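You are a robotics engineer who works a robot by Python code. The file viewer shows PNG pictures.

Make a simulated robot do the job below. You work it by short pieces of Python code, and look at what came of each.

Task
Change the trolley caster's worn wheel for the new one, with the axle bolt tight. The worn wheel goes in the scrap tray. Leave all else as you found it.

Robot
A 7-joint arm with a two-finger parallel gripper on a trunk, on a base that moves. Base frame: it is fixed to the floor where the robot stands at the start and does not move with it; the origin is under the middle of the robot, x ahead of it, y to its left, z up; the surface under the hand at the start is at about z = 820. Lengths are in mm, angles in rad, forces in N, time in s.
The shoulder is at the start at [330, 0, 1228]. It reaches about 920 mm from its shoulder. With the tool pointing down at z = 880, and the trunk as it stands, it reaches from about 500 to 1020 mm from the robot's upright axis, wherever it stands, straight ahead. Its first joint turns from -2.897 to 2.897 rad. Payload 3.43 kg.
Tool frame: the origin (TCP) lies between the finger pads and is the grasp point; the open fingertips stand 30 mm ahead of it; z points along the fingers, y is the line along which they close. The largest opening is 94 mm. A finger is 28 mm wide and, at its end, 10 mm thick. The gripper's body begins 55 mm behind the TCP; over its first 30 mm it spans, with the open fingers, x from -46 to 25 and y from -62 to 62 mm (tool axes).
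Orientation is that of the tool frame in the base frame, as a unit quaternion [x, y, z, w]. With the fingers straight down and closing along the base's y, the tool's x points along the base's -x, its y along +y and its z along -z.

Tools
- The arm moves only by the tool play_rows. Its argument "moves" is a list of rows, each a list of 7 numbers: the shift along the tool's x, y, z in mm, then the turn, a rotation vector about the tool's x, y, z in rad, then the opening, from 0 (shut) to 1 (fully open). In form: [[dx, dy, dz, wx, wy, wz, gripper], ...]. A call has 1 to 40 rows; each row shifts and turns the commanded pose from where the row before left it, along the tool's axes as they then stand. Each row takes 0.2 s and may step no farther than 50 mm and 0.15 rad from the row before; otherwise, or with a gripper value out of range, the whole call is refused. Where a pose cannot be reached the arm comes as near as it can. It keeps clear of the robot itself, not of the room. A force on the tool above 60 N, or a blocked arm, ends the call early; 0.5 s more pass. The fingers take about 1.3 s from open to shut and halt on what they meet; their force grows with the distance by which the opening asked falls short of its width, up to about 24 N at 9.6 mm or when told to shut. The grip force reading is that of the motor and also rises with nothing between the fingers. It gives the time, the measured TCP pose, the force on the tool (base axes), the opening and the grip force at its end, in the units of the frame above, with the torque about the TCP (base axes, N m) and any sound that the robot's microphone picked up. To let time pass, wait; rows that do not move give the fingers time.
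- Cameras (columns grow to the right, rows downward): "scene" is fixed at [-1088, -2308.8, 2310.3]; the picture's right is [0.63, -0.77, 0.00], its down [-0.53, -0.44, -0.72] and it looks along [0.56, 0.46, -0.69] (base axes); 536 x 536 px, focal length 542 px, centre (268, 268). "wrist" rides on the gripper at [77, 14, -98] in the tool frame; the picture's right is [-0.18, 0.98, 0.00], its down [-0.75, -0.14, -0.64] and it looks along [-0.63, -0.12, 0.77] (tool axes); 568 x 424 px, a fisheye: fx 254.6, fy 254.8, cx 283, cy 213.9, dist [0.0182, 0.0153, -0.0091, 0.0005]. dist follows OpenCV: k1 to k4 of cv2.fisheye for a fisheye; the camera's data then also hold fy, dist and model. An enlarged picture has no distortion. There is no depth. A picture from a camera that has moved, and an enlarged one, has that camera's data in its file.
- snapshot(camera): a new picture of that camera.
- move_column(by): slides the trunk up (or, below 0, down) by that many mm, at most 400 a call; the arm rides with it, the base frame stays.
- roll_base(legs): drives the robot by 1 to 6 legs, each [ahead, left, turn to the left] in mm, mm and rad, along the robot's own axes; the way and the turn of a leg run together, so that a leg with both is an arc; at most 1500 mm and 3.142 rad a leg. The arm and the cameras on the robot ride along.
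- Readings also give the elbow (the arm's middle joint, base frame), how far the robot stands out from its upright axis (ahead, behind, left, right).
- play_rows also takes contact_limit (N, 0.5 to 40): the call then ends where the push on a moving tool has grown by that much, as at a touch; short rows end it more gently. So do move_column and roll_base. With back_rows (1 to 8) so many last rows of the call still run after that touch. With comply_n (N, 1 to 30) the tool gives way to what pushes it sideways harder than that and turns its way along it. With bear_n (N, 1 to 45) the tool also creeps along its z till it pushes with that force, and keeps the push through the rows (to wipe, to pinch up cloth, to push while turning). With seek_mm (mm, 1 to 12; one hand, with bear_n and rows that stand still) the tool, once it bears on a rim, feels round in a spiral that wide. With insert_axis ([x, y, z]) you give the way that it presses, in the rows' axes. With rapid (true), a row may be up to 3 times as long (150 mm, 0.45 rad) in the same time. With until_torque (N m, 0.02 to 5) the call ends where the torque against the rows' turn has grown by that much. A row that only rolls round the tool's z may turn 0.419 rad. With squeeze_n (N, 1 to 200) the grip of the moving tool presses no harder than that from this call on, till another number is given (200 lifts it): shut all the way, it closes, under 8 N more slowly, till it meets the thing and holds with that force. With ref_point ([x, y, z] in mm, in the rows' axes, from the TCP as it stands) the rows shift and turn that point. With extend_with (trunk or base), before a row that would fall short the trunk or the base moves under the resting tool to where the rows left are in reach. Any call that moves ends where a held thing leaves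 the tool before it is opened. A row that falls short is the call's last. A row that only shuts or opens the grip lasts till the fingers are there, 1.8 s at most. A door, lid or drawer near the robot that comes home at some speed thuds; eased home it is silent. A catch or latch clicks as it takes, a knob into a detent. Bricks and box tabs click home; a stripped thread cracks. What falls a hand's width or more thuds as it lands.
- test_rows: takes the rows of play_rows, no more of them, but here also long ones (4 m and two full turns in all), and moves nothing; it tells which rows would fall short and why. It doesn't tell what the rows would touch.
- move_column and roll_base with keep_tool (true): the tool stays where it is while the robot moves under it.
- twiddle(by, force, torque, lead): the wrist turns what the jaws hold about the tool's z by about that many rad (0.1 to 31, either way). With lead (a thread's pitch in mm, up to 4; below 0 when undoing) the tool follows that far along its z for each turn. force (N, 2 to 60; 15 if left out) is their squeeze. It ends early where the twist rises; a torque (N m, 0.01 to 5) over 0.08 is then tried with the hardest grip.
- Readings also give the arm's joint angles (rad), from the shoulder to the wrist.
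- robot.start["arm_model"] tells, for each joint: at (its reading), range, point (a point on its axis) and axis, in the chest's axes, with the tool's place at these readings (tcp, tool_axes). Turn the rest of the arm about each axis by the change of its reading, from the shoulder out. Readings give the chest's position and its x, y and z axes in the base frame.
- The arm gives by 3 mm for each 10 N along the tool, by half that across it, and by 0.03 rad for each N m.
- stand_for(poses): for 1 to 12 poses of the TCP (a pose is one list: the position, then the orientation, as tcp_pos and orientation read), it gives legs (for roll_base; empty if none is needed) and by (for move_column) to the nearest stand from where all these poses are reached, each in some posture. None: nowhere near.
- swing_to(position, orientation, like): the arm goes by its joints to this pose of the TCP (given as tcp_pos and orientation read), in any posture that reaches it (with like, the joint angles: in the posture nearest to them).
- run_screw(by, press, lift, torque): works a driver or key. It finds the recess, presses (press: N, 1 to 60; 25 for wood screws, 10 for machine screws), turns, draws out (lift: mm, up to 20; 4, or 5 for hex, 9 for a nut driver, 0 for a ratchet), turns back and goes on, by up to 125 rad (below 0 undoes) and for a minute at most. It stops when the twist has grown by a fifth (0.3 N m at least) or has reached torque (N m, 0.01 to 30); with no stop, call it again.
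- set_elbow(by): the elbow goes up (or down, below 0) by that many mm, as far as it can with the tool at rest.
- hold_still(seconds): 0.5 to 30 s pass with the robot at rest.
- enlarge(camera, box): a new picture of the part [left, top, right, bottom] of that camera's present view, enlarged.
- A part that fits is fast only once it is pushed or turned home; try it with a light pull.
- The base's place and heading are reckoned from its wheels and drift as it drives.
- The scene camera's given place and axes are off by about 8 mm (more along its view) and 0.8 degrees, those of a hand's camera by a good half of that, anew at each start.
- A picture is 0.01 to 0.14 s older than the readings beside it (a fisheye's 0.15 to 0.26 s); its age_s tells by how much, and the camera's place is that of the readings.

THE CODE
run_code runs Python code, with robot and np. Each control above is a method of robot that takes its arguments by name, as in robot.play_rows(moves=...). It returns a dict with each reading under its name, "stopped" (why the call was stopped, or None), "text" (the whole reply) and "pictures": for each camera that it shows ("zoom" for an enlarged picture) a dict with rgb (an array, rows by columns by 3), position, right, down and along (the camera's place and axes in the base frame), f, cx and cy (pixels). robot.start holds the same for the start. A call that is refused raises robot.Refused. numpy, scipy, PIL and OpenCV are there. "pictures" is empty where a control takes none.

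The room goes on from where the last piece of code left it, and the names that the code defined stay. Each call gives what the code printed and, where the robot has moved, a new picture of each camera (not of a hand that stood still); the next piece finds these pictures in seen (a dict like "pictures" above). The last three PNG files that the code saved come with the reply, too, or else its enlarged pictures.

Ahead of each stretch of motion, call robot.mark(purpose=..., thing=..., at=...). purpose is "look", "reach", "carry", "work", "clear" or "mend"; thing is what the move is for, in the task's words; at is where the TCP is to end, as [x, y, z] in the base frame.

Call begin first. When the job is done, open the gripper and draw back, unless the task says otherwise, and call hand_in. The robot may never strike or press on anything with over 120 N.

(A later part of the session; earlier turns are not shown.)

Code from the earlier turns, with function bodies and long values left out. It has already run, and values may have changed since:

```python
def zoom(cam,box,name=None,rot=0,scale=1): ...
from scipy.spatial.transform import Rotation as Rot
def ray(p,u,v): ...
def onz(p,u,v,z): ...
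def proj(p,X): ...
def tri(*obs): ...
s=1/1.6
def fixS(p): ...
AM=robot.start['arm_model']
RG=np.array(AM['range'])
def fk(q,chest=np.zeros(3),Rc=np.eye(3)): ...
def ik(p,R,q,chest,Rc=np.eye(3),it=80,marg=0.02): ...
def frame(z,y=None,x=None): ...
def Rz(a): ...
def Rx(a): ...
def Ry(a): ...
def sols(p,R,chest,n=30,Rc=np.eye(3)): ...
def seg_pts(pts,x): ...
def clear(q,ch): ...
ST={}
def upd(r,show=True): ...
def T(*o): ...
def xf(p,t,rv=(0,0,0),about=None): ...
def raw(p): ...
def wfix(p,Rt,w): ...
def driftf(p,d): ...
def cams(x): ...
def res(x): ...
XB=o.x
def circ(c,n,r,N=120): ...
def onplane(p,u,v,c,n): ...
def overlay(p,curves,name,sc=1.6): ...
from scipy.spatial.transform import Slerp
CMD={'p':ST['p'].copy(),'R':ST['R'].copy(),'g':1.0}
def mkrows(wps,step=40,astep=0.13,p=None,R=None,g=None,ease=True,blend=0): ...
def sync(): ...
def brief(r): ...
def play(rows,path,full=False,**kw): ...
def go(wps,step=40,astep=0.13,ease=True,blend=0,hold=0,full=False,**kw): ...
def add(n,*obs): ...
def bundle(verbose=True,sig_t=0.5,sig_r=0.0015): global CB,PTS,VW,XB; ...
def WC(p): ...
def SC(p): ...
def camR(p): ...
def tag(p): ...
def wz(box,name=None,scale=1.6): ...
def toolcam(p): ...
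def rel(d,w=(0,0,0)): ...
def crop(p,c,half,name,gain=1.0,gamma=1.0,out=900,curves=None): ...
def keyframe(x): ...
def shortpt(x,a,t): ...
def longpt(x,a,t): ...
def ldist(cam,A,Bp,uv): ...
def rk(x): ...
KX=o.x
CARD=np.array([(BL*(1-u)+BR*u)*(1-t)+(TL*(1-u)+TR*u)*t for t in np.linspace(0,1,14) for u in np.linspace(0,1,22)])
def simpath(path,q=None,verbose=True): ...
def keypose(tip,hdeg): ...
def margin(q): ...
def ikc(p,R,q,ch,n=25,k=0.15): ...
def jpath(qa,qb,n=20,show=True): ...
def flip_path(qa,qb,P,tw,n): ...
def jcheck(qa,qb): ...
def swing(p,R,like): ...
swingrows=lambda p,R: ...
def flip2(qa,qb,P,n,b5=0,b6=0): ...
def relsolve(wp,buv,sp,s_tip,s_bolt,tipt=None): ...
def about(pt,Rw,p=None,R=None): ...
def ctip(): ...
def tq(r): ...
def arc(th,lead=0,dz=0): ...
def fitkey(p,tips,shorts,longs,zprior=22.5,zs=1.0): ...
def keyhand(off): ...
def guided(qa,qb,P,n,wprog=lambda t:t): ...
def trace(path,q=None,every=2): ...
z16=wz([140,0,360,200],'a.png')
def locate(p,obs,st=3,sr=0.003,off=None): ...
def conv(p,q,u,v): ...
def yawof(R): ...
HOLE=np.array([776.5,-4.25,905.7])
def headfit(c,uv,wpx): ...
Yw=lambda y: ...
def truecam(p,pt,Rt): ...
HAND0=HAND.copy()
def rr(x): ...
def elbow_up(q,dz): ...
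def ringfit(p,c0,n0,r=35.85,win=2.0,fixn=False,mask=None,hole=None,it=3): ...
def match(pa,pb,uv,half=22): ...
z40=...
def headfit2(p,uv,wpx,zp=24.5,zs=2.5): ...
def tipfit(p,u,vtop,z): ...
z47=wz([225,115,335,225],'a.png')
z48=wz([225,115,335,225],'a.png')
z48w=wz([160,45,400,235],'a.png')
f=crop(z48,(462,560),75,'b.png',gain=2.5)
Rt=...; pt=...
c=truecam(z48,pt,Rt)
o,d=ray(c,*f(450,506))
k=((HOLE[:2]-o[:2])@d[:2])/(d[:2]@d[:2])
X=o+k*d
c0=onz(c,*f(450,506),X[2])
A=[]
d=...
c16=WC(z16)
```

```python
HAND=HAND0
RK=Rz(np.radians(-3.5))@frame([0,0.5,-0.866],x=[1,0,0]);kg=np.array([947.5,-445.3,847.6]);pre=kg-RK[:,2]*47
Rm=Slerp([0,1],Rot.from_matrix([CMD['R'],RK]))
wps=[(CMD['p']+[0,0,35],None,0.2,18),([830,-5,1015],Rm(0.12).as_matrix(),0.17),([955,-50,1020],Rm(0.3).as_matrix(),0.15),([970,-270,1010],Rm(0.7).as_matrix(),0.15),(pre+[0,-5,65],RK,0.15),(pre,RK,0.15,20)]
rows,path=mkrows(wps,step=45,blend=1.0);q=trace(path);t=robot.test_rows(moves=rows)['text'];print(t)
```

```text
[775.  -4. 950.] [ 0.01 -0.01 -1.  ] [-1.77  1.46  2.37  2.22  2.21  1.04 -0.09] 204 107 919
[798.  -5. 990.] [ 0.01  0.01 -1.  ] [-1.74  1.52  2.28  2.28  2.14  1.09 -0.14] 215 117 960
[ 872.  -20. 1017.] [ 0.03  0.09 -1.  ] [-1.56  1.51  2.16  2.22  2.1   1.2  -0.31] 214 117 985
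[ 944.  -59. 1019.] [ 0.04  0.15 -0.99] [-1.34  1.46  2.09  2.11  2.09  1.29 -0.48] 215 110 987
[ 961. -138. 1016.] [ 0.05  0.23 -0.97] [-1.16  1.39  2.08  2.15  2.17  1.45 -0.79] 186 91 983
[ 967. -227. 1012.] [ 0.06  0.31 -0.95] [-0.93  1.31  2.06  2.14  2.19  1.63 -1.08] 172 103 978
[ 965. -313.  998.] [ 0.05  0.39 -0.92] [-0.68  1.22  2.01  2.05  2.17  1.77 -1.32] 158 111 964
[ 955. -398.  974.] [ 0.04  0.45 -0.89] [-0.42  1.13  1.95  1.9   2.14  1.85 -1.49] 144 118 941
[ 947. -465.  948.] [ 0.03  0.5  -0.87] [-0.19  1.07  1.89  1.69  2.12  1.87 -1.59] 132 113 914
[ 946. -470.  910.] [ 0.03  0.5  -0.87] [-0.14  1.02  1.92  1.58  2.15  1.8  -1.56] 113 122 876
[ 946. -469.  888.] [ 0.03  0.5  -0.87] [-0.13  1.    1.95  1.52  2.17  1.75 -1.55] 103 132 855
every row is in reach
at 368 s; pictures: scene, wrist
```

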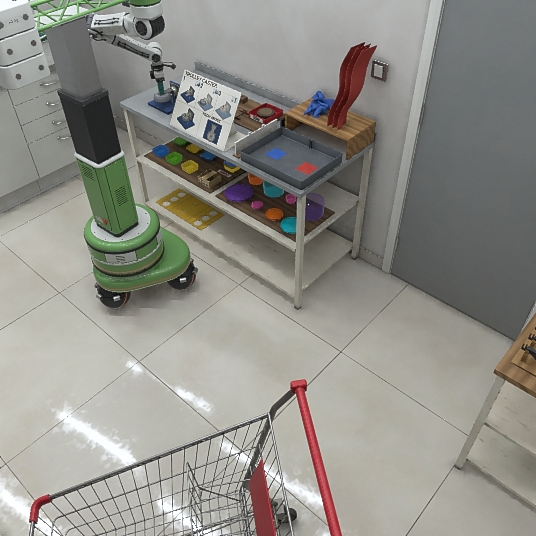

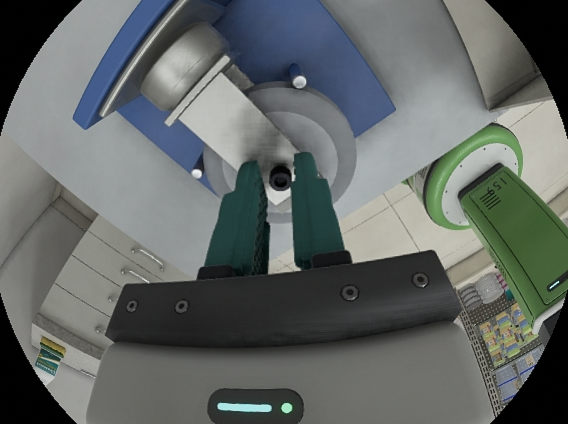

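```python
robot.mark(purpose='reach',thing='hex key',at=list(map(float,kg-RK[:,2]*23)))
rows,path=mkrows(wps[:-1],step=45,blend=1.0)
r=play(rows,path)
q=simpath([(pre,RK,0),(kg-RK[:,2]*23,RK,0)])
s49=zoom('scene',[150,80,175,105],'b.png',scale=1.6)
```

```text
t 372.5 tcp [944.5, -476.4, 954.3] F [0.3, 0.4, -0.4] T [0.0, 0.0, 0.0] w 13.8 gf 0.0 | stop: None
   q [-0.113, 1.215, 1.998, 1.705, 1.948, 1.747, -1.681] elbow [896.3, -261.6, 1260.8] dp [-1.565 -2.643  0.997] dR [0.003 0.001 0.001] {}
rows 2 err 0.0 arm-card 122 hand-card 132 margin 0.37 q [-0.092  1.1    2.103  1.506  2.053  1.592 -1.609] elbow [ 872.863 -271.48  1220.662]
at 373 s; pictures: scene, wrist, b.png
```

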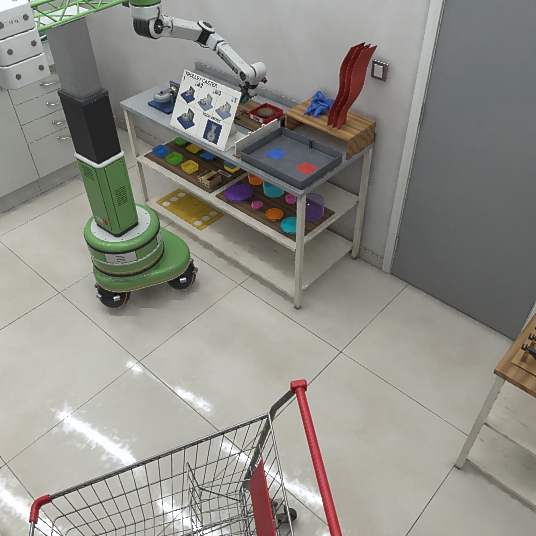

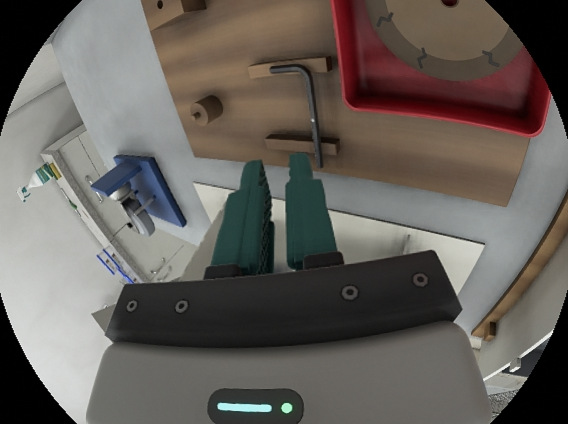

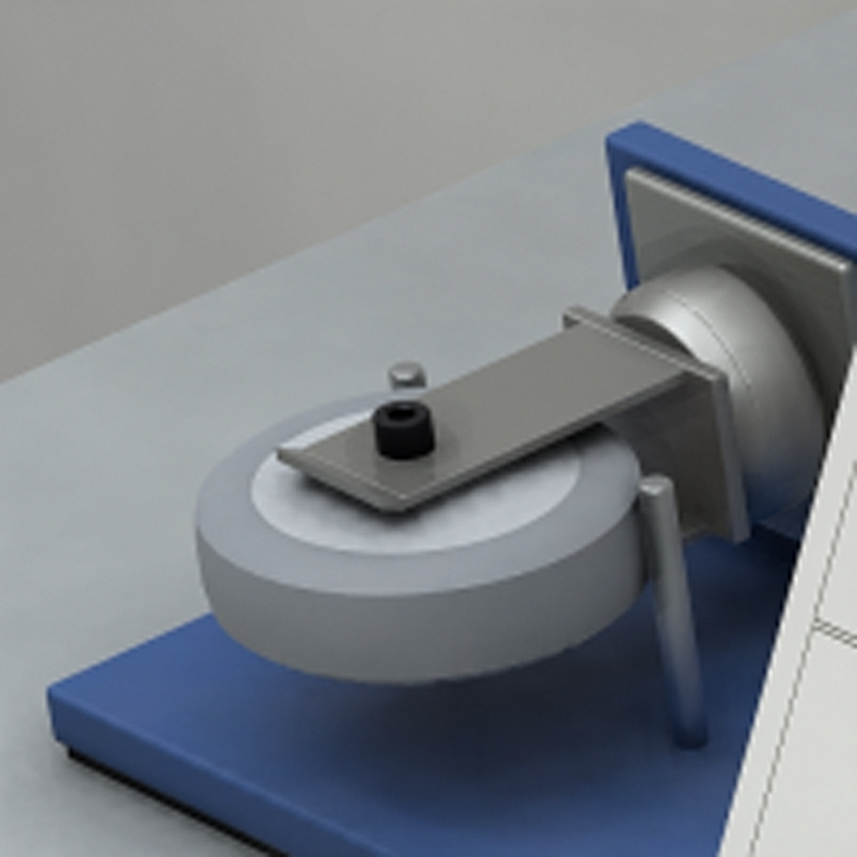

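```python
import inspect
robot.mark(purpose='reach',thing='hex key',at=[float(v) for v in kg])
r=go([(pre,RK,0.15)],step=30,hold=2)
pA=wz([150,60,380,260],'a.png')
print(ST['p'],ST['q'])
```

```text
t 373.8 tcp [945.0, -467.6, 887.8] F [0.3, 0.8, -1.0] T [0.02, -0.01, -0.01] w 13.8 gf 0.0 | stop: None
   q [-0.08, 1.131, 2.077, 1.552, 2.019, 1.632, -1.634] elbow [880.6, -274.2, 1231.6] dp [-1.065  1.157 -0.503] dR [ 0.001 -0.     0.001] {'mean force': [-0.05, -0.72, -0.04]}
[ 945.  -467.6  887.8] [-0.08   1.131  2.077  1.552  2.019  1.632 -1.634]
at 374 s; pictures: scene, wrist, a.png
```

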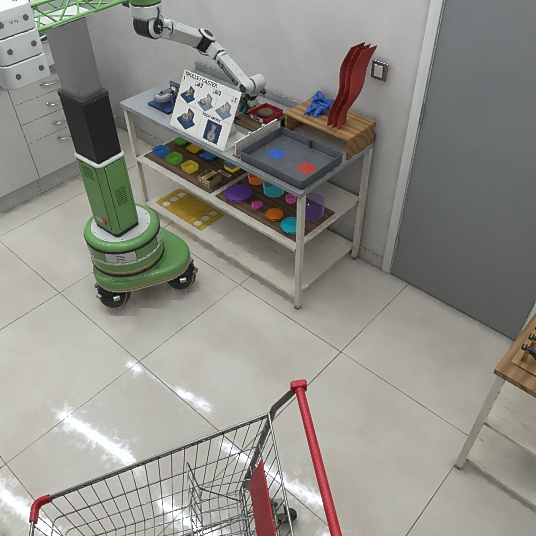

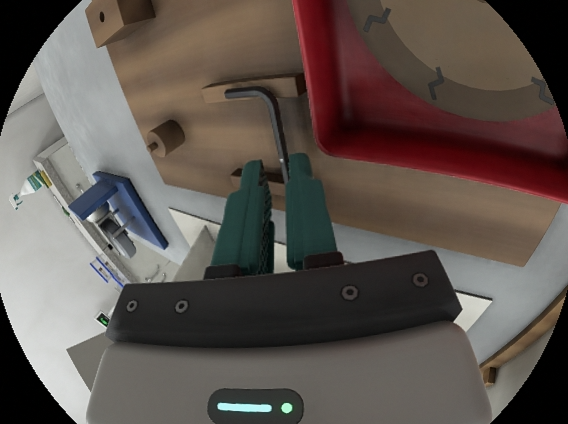

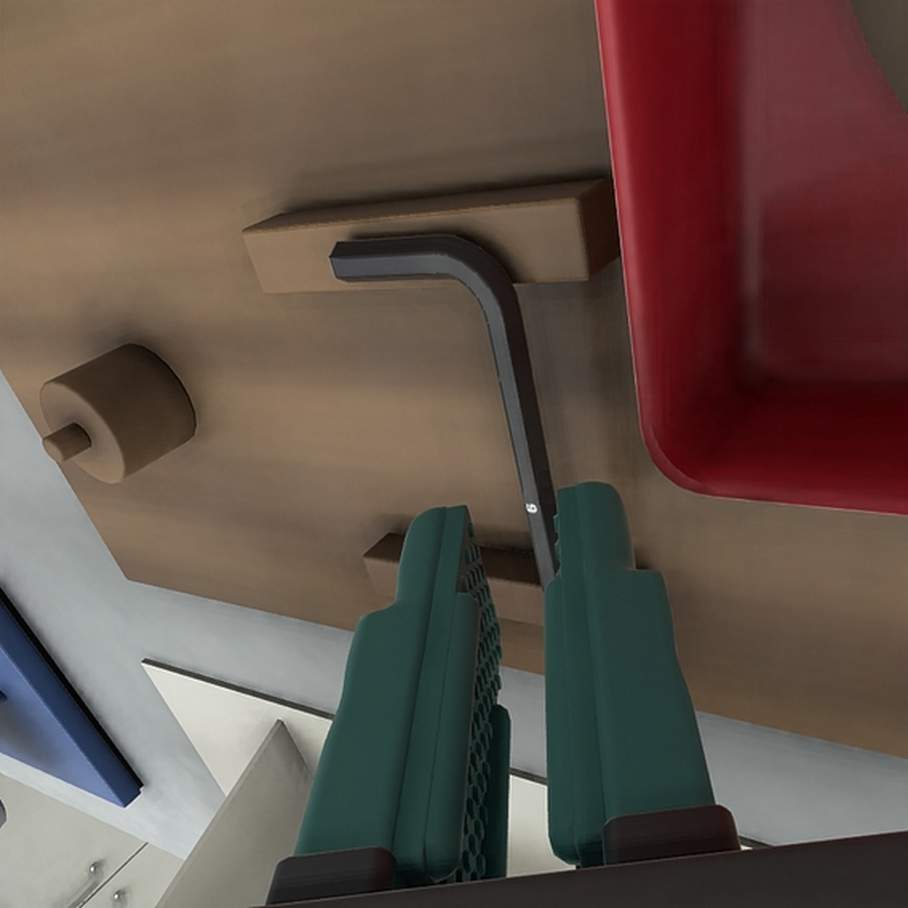

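```python
c=wfix(pA,pA['Rt'],XB[6:12])
for n in ['r1c','r1d','r2a','r2b','peg','r1a','r1b']:print(n,proj(c,PTS[n])*1.6)
pB=wz([225,80,315,185],'b.png')
c2=wfix(pB,pB['Rt'],XB[6:12])
for n in ['r1c','r1d','r2a','r2b','peg','r1a','r1b']:print(n,proj(c2,PTS[n])*1.6)
X=onz(c,531/1.6,508/1.6,851);print(X,pA['Rt'].T@(X-[0,0,3.3]-pA['tcp']))
```

```text
r1c [376.279 599.814]
r1d [363.157 561.884]
r2a [585.42  292.897]
r2b [575.269 212.601]
peg [ 54.623 456.219]
r1a [635.186 649.684]
r1b [630.281 607.692]
r1c [188.975 933.676]
r1d [158.11  844.454]
r2a [680.938 211.716]
r2b [657.059  22.838]
peg [-567.654  595.898]
r1a [ 798.003 1050.985]
r1b [786.465 952.207]
[ 951.413 -447.224  851.   ] [ 4.562  3.444 46.067]
at 374 s; pictures: b.png
```

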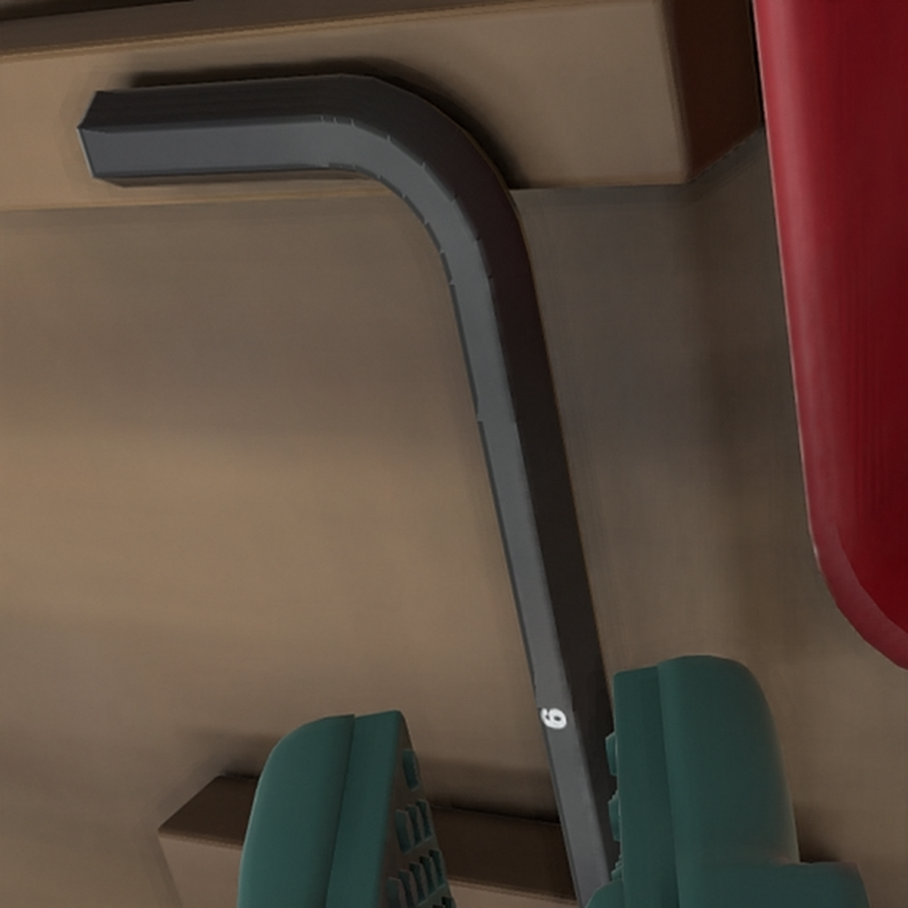

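```python
pt,Rt=locate(pA,[('r2a',589,280),('r2b',579,198),('r1d',364,556),('r1c',376,594),('peg',52,447)])
tc=truecam(pA,pt,Rt)
Xl=onz(tc,531/1.6,508/1.6,851);print('label',Xl,'tool',Rt.T@(Xl-[0,0,3.3]-pt))
tcb=truecam(pB,pt,Rt)
for uv in [(553,717),(497,420),(472,285),(320,142),(88,152)]:
    X=onz(tcb,uv[0]/1.6,uv[1]/1.6,850.7);print(uv,X,'tool',Rt.T@(X-[0,0,3.0]-pt))
print(pt,pA['tcp'],ST['p'])
```

```text
pose error [-1.833  0.928  0.054] [ 0.361 -0.32   1.402] res [-0.  -0.  -0.  -0.1 -0.4 -0.3  0.2 -0.1  0.2  0.7]
label [ 949.528 -446.227  851.   ] tool [ 4.521  3.437 46.144]
(553, 717) [ 949.415 -446.027  850.7  ] tool [ 4.397  3.27  46.241]
(497, 420) [ 973.812 -447.932  850.7  ] tool [28.863  3.693 45.955]
(472, 285) [ 983.352 -448.715  850.7  ] tool [38.432  3.892 45.823]
(320, 142) [ 993.653 -439.087  850.7  ] tool [48.167 -4.936 50.933]
(88, 152) [ 995.183 -417.383  850.7  ] tool [ 48.457 -23.75   61.857]
[ 943.921 -466.137  889.337] [ 945.754 -467.065  889.283] [ 945.  -467.6  887.8]
at 374 s; pictures: none, as the robot has not moved
```

```python
p0=CMD['p'].copy();R0=CMD['R'].copy()
w1=p0+R0@[1.3,3.2,9];w2=p0+R0@[1.3,3.2,22.8]
r=go([(w1,R0,0.15),(w2,R0,0.15)],step=5,ease=False,hold=2,contact_limit=4)
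pC=wz([205,85,295,175],'c.png')
```

```text
t 375.4 tcp [947.8, -459.9, 867.2] F [-0.2, 0.7, -1.3] T [0.0, 0.0, 0.02] w 13.8 gf 0.1 | stop: None
   q [-0.079, 1.105, 2.103, 1.497, 2.04, 1.59, -1.611] elbow [873.6, -275.6, 1221.4] dp [-0.09   0.323  0.242] dR [ 0.001 -0.     0.001] {'mean force': [0.19, 0.02, -0.01]}
at 375 s; pictures: scene, wrist, c.png
```

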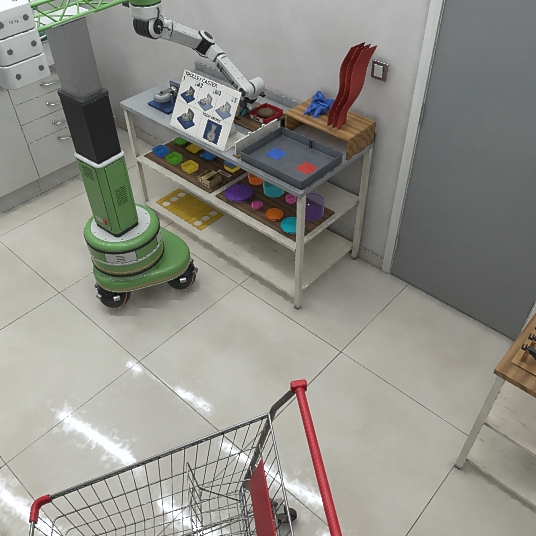

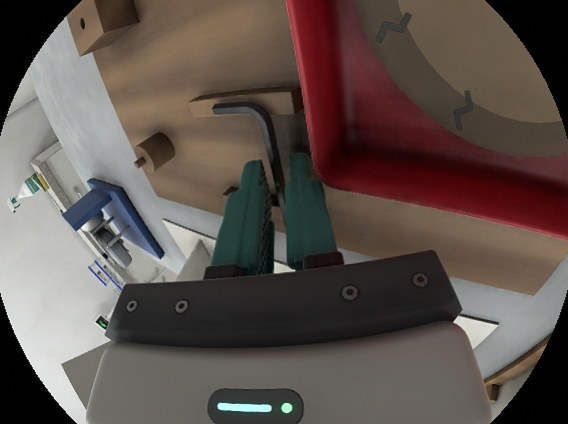

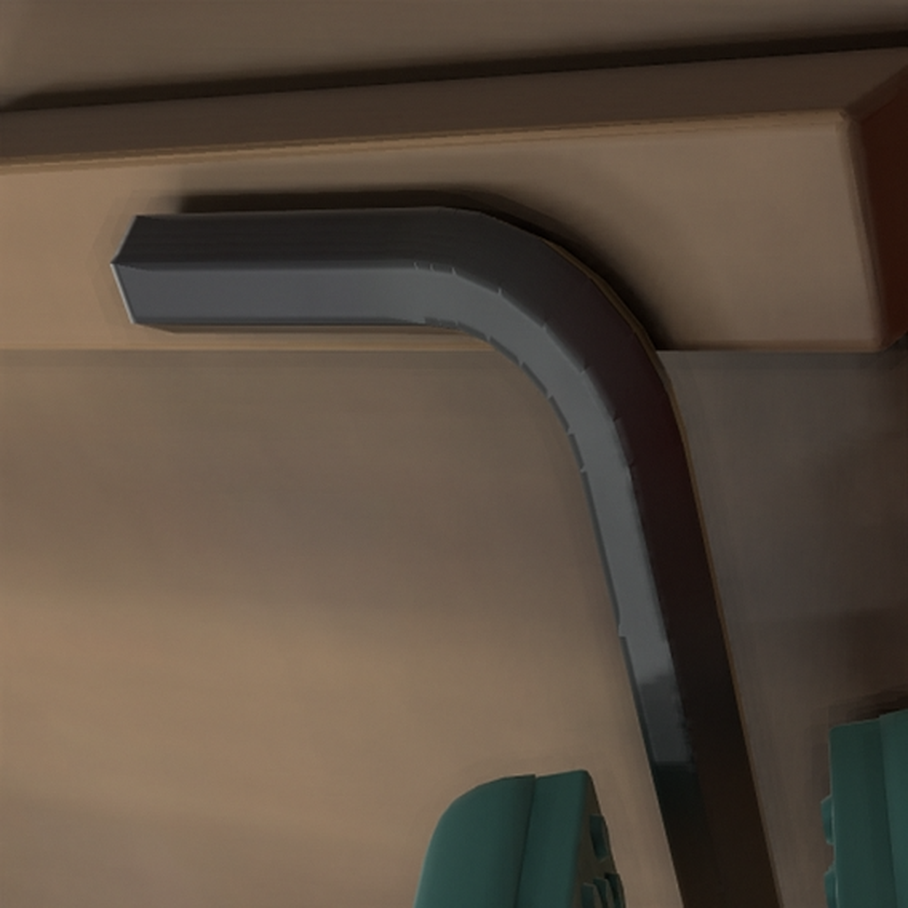

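```python
KEYHOME2=(ST['p'].copy(),ST['R'].copy());KEYCMD2=(CMD['p'].copy(),CMD['R'].copy())
r=upd(robot.play_rows(moves=[[0,0,0,0,0,0,0],[0,0,0,0,0,0,0],[0,0,0,0,0,0,0]],squeeze_n=200),False);CMD['g']=0;brief(r)
pD=wz([205,85,295,175],'d.png')
```

```text
t 376.6 tcp [948.0, -459.8, 867.0] F [0.0, 0.3, 1.0] T [0.04, 0.04, 0.01] w 5.5 gf 23.6 | stop: None
   q [-0.079, 1.105, 2.101, 1.496, 2.04, 1.59, -1.609] elbow [873.6, -275.6, 1221.4] dp [0.11  0.423 0.042] dR [0.001 0.001 0.001] {'mean force': [0.05, 0.3, 0.27]}
at 377 s; pictures: scene, wrist, d.png
```

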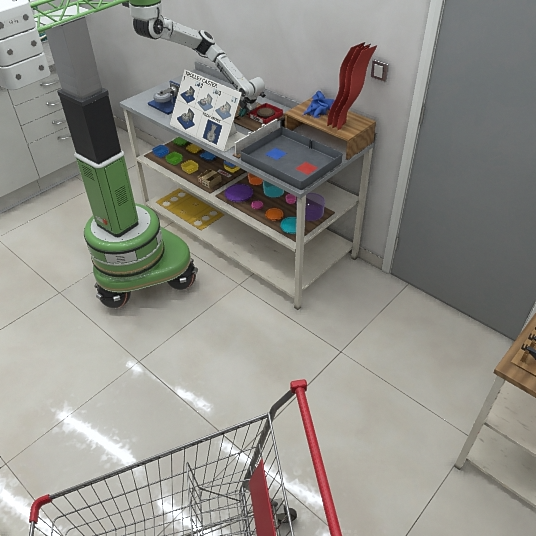

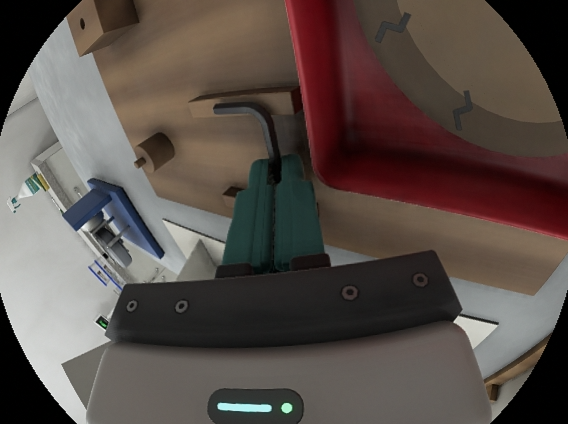

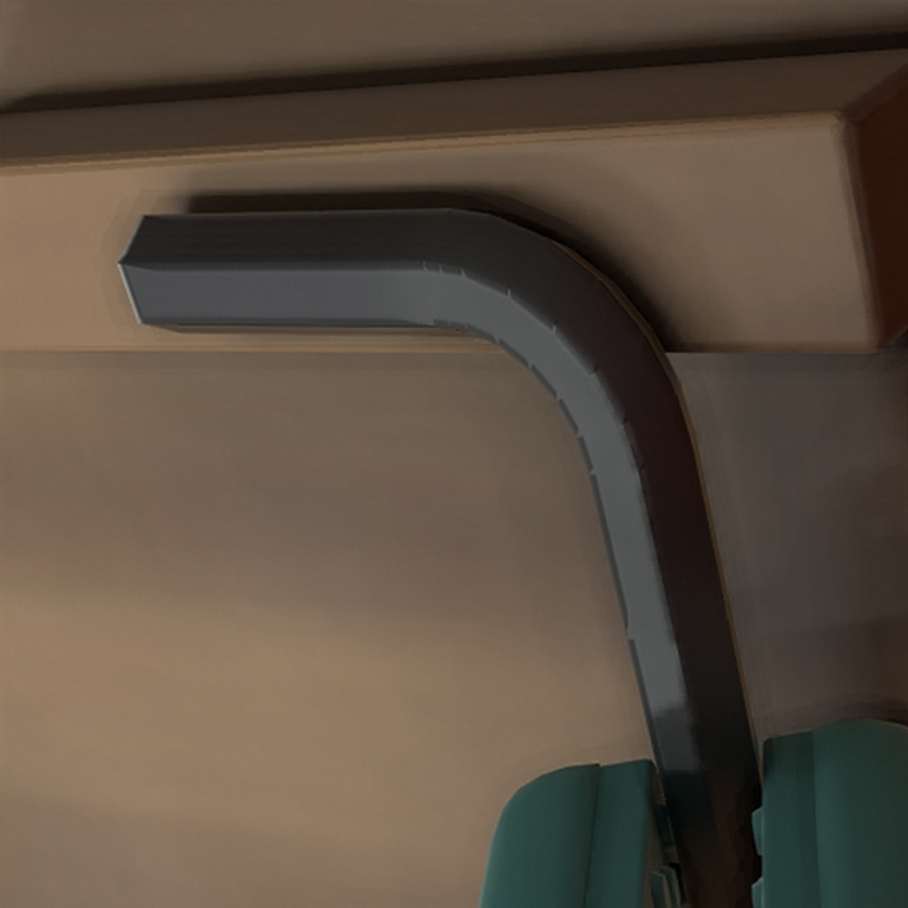

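```python
zp=(pD['tcp'][2]+0.05-847.7-0.6*0.5)/0.866;print('zprior',zp,pD['tcp'])
KXold=KX.copy()
KX2=fitkey(pD,[(0,(145,215)),(60,(120,263)),(120,(141,322))],[(0,(430,209)),(120,(400,325))],[(120,(612,550)),(120,(655,760)),(0,(720,550)),(0,(757,750))],zprior=23.8,zs=1.0)
KX=KX2;ko,KR=keyframe(KX);KTIP=ko+KR[:,1]*KX[2];print(KTIP)
pT,RT=keypose(PTS['bolt']+[0,0,50],-85);print(pT,RT)
print(ST['q'])
for qs in [np.array([-1.7,1.6,2.3,1.9,0.5,1.05,0.55]),np.array([-1.2,1.3,2.3,1.9,0.5,1.05,0.55])]:
    for h in (-85,-105,-125):
        p_,R_=keypose(PTS['bolt']-[0,0,4],h)
        q,e=ik(p_,R_,qs,ST['ch'],ST['Rc']);print(h,q,e,clear(q,ST['ch']),p_)
```

```text
zprior 20.41115201862993 [ 948.115 -458.246  865.626]
[44.926 24.144 32.955 -0.015  0.002  1.135  0.008] 2.39524769125894
[ 45.168 -27.149  41.057]
[ 729.921   12.954 1008.359] [[ 0.996  0.052  0.073]
 [ 0.089 -0.511 -0.855]
 [-0.007  0.858 -0.513]]
[-0.079  1.105  2.101  1.496  2.04   1.59  -1.609]
-85 [-2.137  0.747  1.596  1.547  0.951  1.896  2.95 ] 0.36140060792609713 331.8305289602957 [729.921  12.954 954.359]
-105 [-1.321  1.26   2.496  0.889  0.245  1.904 -2.161] 0.11901238001245452 329.84912826768755 [738.615  27.843 954.359]
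-125 [-1.205  1.314  2.505  1.008  0.457  1.877 -2.086] 0.21286608736205476 320.640139096829 [751.876  38.861 954.359]
-85 [-2.123  0.704  1.534  1.513  0.973  1.967  2.95 ] 0.33189619705299556 326.3797785871162 [729.921  12.954 954.359]
-105 [-1.959  0.932  1.73   1.606  0.87   1.837  2.95 ] 0.562352013120751 325.16167874805666 [738.615  27.843 954.359]
-125 [-1.783  1.054  1.822  1.667  0.854  1.844  2.95 ] 0.733030351529221 291.01938123786374 [751.876  38.861 954.359]
at 377 s; pictures: none, as the robot has not moved
```

```python
print(fk(np.array([-1.7,1.6,2.3,1.9,0.5,1.05,0.55]),ST['ch'],ST['Rc'])[:2]);print(RG)
rng=np.random.default_rng(0)
sols=[]
p_,R_=keypose(PTS['bolt']-[0,0,4],-85)
for i in range(150):
    qs=rng.uniform(RG[:,0],RG[:,1]);qs[1]=abs(qs[1]);qs[3]=abs(qs[3])
    q,e=ik(p_,R_,qs,ST['ch'],ST['Rc'])
    if e<1e-3:sols.append(q)
sols=np.array(sols);d=np.abs(sols-ST['q']).sum(1)
for i in np.argsort(d)[:25]:print(sols[i].round(2),round(d[i],2),round(clear(sols[i],ST['ch'])),fk(sols[i],ST['ch'])[2][3].round())
```

```text
(array([ 743.224,  -82.428, 1026.691]), array([[-0.998,  0.051, -0.025],
       [ 0.024, -0.017, -1.   ],
       [-0.051, -0.999,  0.016]]))
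[[-2.862  2.862]
 [-1.152  2.164]
 [-2.566  2.566]
 [ 0.035  2.566]
 [-2.862  2.862]
 [-2.007  2.007]
 [-3.002  3.002]]
[-1.59  1.11  2.16  0.86  0.37  1.92 -2.41] 5.02 346 [ 574.   55. 1223.]
[-1.65  1.06  2.03  0.89  0.49  1.94 -2.49] 5.06 347 [ 559.   49. 1211.]
[-1.57  1.13  2.21  0.85  0.33  1.91 -2.38] 5.08 345 [ 580.   56. 1226.]
[-1.56  1.13  2.22  0.84  0.31  1.91 -2.37] 5.1 344 [ 582.   57. 1227.]
[-1.56  1.13  2.24  0.84  0.3   1.91 -2.37] 5.12 344 [ 584.   57. 1228.]
[-1.55  1.14  2.25  0.84  0.29  1.91 -2.36] 5.13 344 [ 585.   57. 1229.]
[-1.55  1.14  2.25  0.84  0.28  1.91 -2.36] 5.14 344 [ 586.   57. 1229.]
[-1.53  1.15  2.28  0.83  0.25  1.91 -2.34] 5.18 343 [ 590.   58. 1231.]
[-1.7   1.    1.89  0.92  0.62  1.98 -2.58] 5.28 346 [ 544.   39. 1196.]
[-1.49  1.17  2.37  0.81  0.17  1.91 -2.29] 5.3 340 [ 602.   59. 1236.]
[-1.71  0.99  1.88  0.93  0.64  1.98 -2.59] 5.31 346 [ 543.   38. 1195.]
[-1.71  0.99  1.87  0.93  0.64  1.99 -2.59] 5.32 346 [ 542.   38. 1194.]
[-1.48  1.17  2.38  0.8   0.16  1.91 -2.28] 5.32 339 [ 604.   59. 1236.]
[-1.46  1.18  2.43  0.79  0.11  1.91 -2.25] 5.39 337 [ 610.   59. 1239.]
[-1.45  1.18  2.46  0.78  0.08  1.91 -2.24] 5.42 336 [ 614.   58. 1239.]
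[-1.44  1.19  2.48  0.78  0.06  1.91 -2.23] 5.46 335 [ 617.   58. 1240.]
[-1.43  1.19  2.48  0.78  0.06  1.91 -2.22] 5.46 335 [ 617.   58. 1240.]
[-1.42  1.19  2.51  0.77  0.03  1.92 -2.21] 5.5 333 [ 621.   58. 1241.]
[ 1.43 -0.99 -1.27  0.93  0.64  1.99 -2.59] 10.32 346 [ 542.   38. 1194.]
[ 1.44 -1.   -1.24  0.92  0.62  1.98 -2.57] 10.32 346 [ 545.   40. 1197.]
[ 1.44 -1.01 -1.24  0.92  0.62  1.98 -2.57] 10.32 346 [ 545.   40. 1197.]
[ 1.44 -1.01 -1.24  0.92  0.61  1.98 -2.57] 10.32 346 [ 545.   40. 1198.]
[ 1.48 -1.05 -1.15  0.9   0.53  1.95 -2.51] 10.33 347 [ 555.   47. 1208.]
[ 1.48 -1.05 -1.14  0.9   0.52  1.95 -2.51] 10.33 347 [ 555.   47. 1208.]
[ 1.49 -1.06 -1.12  0.89  0.51  1.95 -2.5 ] 10.34 347 [ 557.   48. 1210.]
at 377 s; pictures: none, as the robot has not moved
```

```python
print(fk(ST['q'],ST['ch'],ST['Rc'])[:2],ST['R'])
for dz in (0,-100,-200):
    ch=ST['ch']+[0,0,dz];print('trunk',dz)
    q=np.array([-1.57,1.13,2.21,0.85,0.33,1.91,-2.38])
    for h in (-85,-95,-105,-115,-125,-135,-145):
        p_,R_=keypose(PTS['bolt']-[0,0,4],h)
        q,e=ikc(p_,R_,q,ch);print(h,q.round(2),round(e,4),round(clear(q,ch)))
    q=np.array([-1.57,1.13,2.21,0.85,0.33,1.91,-2.38])
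    for h in (-75,-65,-55,-45,-35,-25):
        p_,R_=keypose(PTS['bolt']-[0,0,4],h)
        q,e=ikc(p_,R_,q,ch);print(h,q.round(2),round(e,4),round(clear(q,ch)))
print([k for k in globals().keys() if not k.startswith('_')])
```

```text
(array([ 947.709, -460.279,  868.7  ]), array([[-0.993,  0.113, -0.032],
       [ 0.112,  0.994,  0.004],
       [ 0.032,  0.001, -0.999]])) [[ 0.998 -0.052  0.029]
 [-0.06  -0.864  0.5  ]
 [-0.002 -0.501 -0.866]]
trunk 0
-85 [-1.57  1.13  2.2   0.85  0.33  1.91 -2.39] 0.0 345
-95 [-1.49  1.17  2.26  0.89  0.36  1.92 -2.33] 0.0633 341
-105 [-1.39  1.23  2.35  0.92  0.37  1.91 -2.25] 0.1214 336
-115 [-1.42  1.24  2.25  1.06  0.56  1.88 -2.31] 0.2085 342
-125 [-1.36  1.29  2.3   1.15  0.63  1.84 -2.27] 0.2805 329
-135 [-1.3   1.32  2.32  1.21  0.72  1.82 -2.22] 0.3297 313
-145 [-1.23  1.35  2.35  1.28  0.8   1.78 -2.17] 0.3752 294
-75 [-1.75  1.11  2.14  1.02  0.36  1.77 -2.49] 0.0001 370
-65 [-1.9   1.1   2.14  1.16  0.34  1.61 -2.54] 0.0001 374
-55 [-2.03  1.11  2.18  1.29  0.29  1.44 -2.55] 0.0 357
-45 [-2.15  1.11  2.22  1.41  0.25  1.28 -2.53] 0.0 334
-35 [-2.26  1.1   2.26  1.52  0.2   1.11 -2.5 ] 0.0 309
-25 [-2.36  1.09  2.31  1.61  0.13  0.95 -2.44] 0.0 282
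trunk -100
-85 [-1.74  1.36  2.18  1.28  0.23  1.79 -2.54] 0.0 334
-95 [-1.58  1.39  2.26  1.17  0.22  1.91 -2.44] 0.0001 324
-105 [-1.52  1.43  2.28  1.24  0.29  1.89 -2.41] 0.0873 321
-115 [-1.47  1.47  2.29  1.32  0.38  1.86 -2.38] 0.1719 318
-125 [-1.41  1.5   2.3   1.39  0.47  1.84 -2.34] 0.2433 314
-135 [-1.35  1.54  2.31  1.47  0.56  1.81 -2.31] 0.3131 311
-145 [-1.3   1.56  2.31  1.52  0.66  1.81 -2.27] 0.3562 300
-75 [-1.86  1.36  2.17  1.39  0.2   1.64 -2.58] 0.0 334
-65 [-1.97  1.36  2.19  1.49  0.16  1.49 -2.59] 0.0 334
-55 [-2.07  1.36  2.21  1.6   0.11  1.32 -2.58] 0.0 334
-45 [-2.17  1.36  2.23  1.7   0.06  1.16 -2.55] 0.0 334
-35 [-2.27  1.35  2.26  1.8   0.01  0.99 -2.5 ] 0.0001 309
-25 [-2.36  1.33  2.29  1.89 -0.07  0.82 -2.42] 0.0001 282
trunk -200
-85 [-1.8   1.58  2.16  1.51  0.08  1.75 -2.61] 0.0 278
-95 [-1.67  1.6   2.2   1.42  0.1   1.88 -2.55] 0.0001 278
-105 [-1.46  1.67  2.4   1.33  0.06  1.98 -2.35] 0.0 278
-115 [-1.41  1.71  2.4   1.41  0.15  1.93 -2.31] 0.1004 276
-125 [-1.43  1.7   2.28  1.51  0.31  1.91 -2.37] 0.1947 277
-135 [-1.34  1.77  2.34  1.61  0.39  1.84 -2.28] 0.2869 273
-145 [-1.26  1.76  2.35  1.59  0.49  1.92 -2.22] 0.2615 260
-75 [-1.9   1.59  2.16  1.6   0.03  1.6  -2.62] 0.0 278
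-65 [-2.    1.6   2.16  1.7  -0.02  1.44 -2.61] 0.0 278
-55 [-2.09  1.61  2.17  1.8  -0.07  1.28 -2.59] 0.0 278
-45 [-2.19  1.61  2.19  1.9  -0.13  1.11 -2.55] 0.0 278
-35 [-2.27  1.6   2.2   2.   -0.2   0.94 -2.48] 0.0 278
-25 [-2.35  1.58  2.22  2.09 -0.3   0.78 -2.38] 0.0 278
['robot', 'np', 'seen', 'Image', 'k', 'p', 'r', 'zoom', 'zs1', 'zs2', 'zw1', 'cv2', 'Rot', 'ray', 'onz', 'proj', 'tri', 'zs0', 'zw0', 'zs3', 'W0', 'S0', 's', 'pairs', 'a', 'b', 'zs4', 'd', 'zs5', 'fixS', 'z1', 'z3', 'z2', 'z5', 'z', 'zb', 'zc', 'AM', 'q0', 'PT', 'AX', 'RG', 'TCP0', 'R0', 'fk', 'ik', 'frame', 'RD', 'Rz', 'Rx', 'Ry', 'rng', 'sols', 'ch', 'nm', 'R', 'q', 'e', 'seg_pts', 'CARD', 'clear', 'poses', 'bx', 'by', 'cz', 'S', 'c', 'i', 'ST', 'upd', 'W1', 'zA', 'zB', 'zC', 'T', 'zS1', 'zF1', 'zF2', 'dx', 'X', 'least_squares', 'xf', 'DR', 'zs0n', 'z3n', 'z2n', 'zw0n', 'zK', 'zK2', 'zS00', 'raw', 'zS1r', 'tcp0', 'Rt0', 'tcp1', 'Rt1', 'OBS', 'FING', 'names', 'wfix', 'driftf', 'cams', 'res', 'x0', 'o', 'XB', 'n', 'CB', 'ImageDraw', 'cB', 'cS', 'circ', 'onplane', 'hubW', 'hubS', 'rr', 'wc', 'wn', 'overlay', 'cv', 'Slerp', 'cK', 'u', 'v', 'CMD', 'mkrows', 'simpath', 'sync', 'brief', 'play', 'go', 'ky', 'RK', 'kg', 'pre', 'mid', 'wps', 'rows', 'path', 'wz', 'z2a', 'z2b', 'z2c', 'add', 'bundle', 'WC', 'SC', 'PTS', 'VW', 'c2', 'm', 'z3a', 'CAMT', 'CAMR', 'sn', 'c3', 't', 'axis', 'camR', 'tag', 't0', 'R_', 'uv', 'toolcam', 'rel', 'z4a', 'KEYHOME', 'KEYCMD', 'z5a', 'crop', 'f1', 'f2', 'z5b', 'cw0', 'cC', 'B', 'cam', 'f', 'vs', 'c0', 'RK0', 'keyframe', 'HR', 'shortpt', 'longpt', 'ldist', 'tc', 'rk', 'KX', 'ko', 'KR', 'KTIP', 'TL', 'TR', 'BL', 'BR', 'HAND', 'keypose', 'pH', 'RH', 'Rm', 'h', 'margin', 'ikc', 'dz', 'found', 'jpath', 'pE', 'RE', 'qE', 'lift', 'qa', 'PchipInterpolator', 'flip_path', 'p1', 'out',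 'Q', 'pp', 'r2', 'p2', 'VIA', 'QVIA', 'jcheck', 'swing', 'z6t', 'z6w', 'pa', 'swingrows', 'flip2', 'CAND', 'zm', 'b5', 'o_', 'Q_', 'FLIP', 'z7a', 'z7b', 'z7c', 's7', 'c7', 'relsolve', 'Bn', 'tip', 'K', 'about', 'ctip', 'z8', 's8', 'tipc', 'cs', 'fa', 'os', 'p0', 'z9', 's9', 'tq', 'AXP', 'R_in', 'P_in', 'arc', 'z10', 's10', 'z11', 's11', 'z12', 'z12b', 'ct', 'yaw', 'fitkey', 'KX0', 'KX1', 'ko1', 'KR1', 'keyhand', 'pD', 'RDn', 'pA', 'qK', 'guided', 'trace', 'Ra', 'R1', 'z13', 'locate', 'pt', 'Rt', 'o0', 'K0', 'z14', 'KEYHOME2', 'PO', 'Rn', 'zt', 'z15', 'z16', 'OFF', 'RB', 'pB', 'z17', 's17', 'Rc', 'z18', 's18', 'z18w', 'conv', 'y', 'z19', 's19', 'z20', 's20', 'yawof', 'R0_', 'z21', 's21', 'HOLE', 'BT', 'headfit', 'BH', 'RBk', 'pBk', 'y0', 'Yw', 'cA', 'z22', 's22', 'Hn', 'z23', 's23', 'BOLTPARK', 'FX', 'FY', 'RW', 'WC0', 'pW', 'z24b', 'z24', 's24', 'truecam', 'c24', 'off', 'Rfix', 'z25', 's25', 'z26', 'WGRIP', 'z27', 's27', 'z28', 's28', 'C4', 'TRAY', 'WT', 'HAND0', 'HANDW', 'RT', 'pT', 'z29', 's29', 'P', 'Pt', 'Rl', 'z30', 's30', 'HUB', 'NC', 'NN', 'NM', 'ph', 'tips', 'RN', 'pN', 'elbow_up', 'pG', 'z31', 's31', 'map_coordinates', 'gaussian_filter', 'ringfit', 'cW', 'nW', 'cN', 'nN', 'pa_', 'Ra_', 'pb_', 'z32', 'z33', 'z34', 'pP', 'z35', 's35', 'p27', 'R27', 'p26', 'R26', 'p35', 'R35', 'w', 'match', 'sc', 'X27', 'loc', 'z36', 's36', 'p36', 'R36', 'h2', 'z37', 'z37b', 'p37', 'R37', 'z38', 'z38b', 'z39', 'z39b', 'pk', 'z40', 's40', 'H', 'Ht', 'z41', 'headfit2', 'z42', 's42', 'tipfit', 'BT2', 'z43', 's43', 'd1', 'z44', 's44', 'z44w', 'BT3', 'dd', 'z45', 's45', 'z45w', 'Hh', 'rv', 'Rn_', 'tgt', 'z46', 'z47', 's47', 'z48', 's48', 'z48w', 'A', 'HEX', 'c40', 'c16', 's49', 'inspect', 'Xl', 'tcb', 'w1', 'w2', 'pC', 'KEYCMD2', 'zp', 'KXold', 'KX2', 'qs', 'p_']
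at 377 s; pictures: none, as the robot has not moved
```

```python
print(AM.keys() if isinstance(AM,dict) else type(AM)); print(AM['tool_axes'],AM['tcp'])
R0=np.array(AM['tool_axes'],float).T
print(fk(ST['q'],ST['ch'],ST['Rc'])[:2],ST['R'],ST['p'])
```

```text
dict_keys(['at', 'range', 'point', 'axis', 'slides', 'tcp', 'tool_axes'])
[[-1.0, 0.0001, -0.0002], [0.0001, 1.0, 0.0], [0.0002, 0.0, -1.0]] [324.3, -27.7, -93.4]
(array([ 947.709, -460.279,  868.7  ]), array([[ 0.998, -0.053,  0.029],
       [-0.06 , -0.864,  0.5  ],
       [-0.002, -0.501, -0.865]])) [[ 0.998 -0.052  0.029]
 [-0.06  -0.864  0.5  ]
 [-0.002 -0.501 -0.866]] [ 948.  -459.8  867. ]
at 377 s; pictures: none, as the robot has not moved
```

```python
q=np.array([-1.7,1.6,2.3,1.9,0.5,1.05,0.55])
for h in (-85,-95,-105,-115,-125,-135,-145):
    p_,R_=keypose(PTS['bolt']-[0,0,4],h)
    q,e=ikc(p_,R_,q,ST['ch']);print(h,q.round(2),round(e,4),round(clear(q,ST['ch'])),p_.round())
pT,RT=keypose(PTS['bolt']+[0,0,45],-85)
qT,e=ikc(pT,RT,np.array([-1.7,1.6,2.3,1.9,0.5,1.05,0.55]),ST['ch']);print('qT',qT,e)
liftp=CMD['p']+[0,8,70]
qL,e=ik(liftp,CMD['R'],ST['q'],ST['ch'],ST['Rc']);print(qL,e)
Pw=[(0,liftp),(0.12,(948,-420,985)),(0.42,(945,-240,1020)),(0.75,(865,-40,1035)),(0.92,(760,10,1020)),(1,pT)]
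out,Q=guided(qL,qT,Pw,24)
for (p_,R_),q_ in zip(out,Q):
    H=p_+HAND@R_.T
    print(p_.round(),R_[:,2].round(2),q_.round(2),round(clear(q_,ST['ch'])),round(np.linalg.norm(H[:,None]-CARD[None],axis=2).min()),round(H[:,2].min()),(p_+R_@KTIP).round())
```

```text
-85 [-1.92  1.2   2.01  1.53  0.93  1.46  0.42] 0.0001 380 [730.  13. 954.]
-95 [-1.79  1.24  2.04  1.44  0.91  1.54  0.54] 0.0001 380 [734.  21. 954.]
-105 [-1.67  1.27  2.08  1.37  0.9   1.61  0.66] 0.0001 374 [739.  28. 954.]
-115 [-1.55  1.3   2.12  1.3   0.91  1.66  0.78] 0.0 363 [745.  34. 954.]
-125 [-1.45  1.32  2.17  1.26  0.93  1.71  0.89] 0.0001 350 [752.  39. 954.]
-135 [-1.35  1.33  2.21  1.23  0.97  1.74  0.99] 0.0 335 [760.  42. 954.]
-145 [-1.28  1.34  2.25  1.23  1.03  1.76  1.07] 0.0001 319 [768.  45. 954.]
qT [-1.953  1.297  1.985  1.656  0.865  1.457  0.357] 8.871069792681162e-05
[-0.165  1.206  2.051  1.708  1.985  1.704 -1.659] 1.10931806814015e-06
[ 948. -444.  957.] [ 0.01  0.47 -0.88] [-0.21  1.25  2.04  1.78  1.94  1.69 -1.57] 167 119 923 [ 997. -406.  931.]
[ 948. -432.  975.] [-0.02  0.45 -0.89] [-0.26  1.3   2.03  1.84  1.89  1.68 -1.49] 180 112 940 [ 997. -398.  945.]
[ 948. -418.  986.] [-0.06  0.44 -0.9 ] [-0.3   1.33  2.02  1.87  1.85  1.67 -1.41] 191 108 951 [ 996. -387.  952.]
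[ 948. -400.  993.] [-0.11  0.42 -0.9 ] [-0.35  1.35  2.02  1.89  1.8   1.66 -1.32] 202 109 958 [ 995. -371.  956.]
[ 948. -378. 1000.] [-0.16  0.4  -0.9 ] [-0.42  1.37  2.01  1.91  1.75  1.65 -1.24] 211 111 964 [ 992. -350.  958.]
[ 947. -352. 1005.] [-0.22  0.38 -0.9 ] [-0.49  1.38  2.01  1.93  1.71  1.64 -1.15] 217 108 969 [ 989. -326.  960.]
[ 947. -325. 1010.] [-0.28  0.34 -0.9 ] [-0.56  1.4   2.    1.93  1.66  1.63 -1.07] 222 107 974 [ 986. -299.  962.]
[ 946. -297. 1014.] [-0.33  0.3  -0.89] [-0.63  1.41  2.    1.93  1.61  1.62 -0.99] 225 107 978 [ 982. -272.  963.]
[ 946. -269. 1017.] [-0.38  0.26 -0.89] [-0.7   1.42  1.99  1.92  1.57  1.61 -0.9 ] 226 109 982 [ 978. -245.  963.]
[ 945. -242. 1020.] [-0.43  0.21 -0.88] [-0.77  1.43  1.99  1.9   1.52  1.6  -0.82] 230 110 986 [ 975. -221.  964.]
[ 943. -216. 1023.] [-0.46  0.15 -0.87] [-0.83  1.44  1.98  1.88  1.47  1.59 -0.73] 232 111 989 [ 970. -197.  965.]
[ 938. -188. 1025.] [-0.49  0.08 -0.87] [-0.91  1.45  1.98  1.86  1.43  1.58 -0.65] 236 108 991 [ 962. -172.  965.]
[ 930. -160. 1028.] [-0.52  0.01 -0.86] [-0.98  1.46  1.98  1.85  1.38  1.57 -0.57] 243 104 993 [ 952. -146.  966.]
[ 920. -132. 1030.] [-0.53 -0.07 -0.85] [-1.06  1.47  1.97  1.83  1.33  1.56 -0.48] 251 99 995 [ 941. -121.  968.]
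[ 908. -105. 1032.] [-0.53 -0.16 -0.83] [-1.14  1.47  1.97  1.81  1.29  1.55 -0.4 ] 261 103 996 [928. -98. 969.]
[ 894.  -80. 1034.] [-0.52 -0.24 -0.82] [-1.22  1.48  1.97  1.79  1.24  1.54 -0.31] 273 113 997 [914. -76. 970.]
[ 880.  -58. 1035.] [-0.49 -0.33 -0.81] [-1.3   1.47  1.97  1.77  1.19  1.53 -0.23] 287 128 998 [901. -58. 971.]
[ 865.  -40. 1035.] [-0.46 -0.41 -0.79] [-1.37  1.47  1.96  1.75  1.15  1.52 -0.15] 301 142 999 [887. -44. 972.]
[ 844.  -24. 1034.] [-0.41 -0.5  -0.76] [-1.46  1.46  1.96  1.74  1.1   1.51 -0.06] 315 149 998 [868. -32. 972.]
[ 816.   -9. 1030.] [-0.34 -0.6  -0.72] [-1.57  1.44  1.97  1.73  1.05  1.5   0.02] 330 156 995 [843. -21. 971.]
[ 786.    3. 1026.] [-0.25 -0.69 -0.68] [-1.68  1.41  1.97  1.73  1.01  1.49  0.1 ] 347 162 992 [817. -11. 969.]
[ 762.   10. 1020.] [-0.15 -0.76 -0.63] [-1.79  1.38  1.98  1.71  0.96  1.48  0.19] 364 166 988 [798.  -7. 967.]
[ 744.   12. 1013.] [-0.05 -0.82 -0.58] [-1.87  1.34  1.98  1.69  0.91  1.47  0.27] 378 168 983 [785.  -6. 964.]
[ 730.   13. 1003.] [ 0.07 -0.86 -0.51] [-1.95  1.3   1.99  1.66  0.87  1.46  0.36] 390 170 975 [776.  -4. 959.]
at 377 s; pictures: none, as the robot has not moved
```

```python
wps=[(CMD['p']+[0,1,25],CMD['R'],0,18),(liftp,CMD['R'],0)]+[(p_,R_,0) for p_,R_ in out]
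rows,path=mkrows(wps,step=40,astep=0.13,blend=0.6)
print(len(rows));qend=simpath(path)
t_=robot.test_rows(moves=rows);print(t_['text'])
if 'short' not in t_['text'].split('\n')[0] or True:
    ok=True
```

```text
23
rows 23 err 0.0001 arm-card 127 hand-card 99 margin 0.3 q [-2.033  1.143  1.838  1.676  1.023  1.61   0.245] elbow [ 432.915   45.661 1242.999]
every row is in reach
at 377 s; pictures: scene, wrist
```

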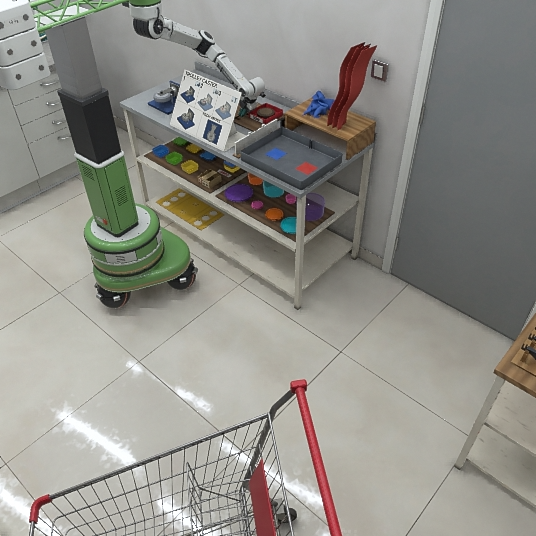

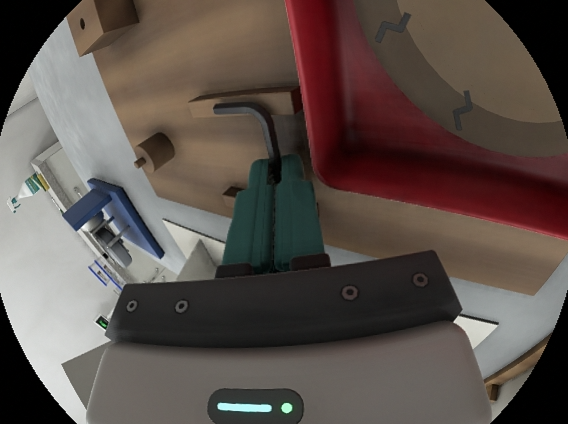

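```python
pF,RF=keypose(PTS['bolt']+[0,0,18],-85)
robot.mark(purpose='carry',thing='hex key',at=[float(v) for v in pF])
r=go(wps+[(pF,RF,0,20)],step=40,astep=0.13,blend=0.6,hold=2)
z50=wz([175,60,275,150],'z50.png');s50=zoom('scene',[150,80,175,105],'s50.png',scale=1.6)
print(proj(wfix(z50,z50['Rt'],XB[6:12]),PTS['bolt'])*1.6)
```

```text
t 382.1 tcp [729.1, 12.9, 974.7] F [-0.1, 0.3, -1.2] T [-0.02, 0.04, -0.01] w 5.5 gf 23.9 | stop: None
   q [-2.012, 1.101, 1.861, 1.604, 1.058, 1.611, 0.297] elbow [442.7, 40.1, 1229.1] dp [-0.821 -0.054 -1.659] dR [-0.007  0.    -0.002] {'mean force': [0.24, 0.08, 0.14]}
[286.304 529.18 ]
at 382 s; pictures: scene, wrist, z50.png, s50.png
```

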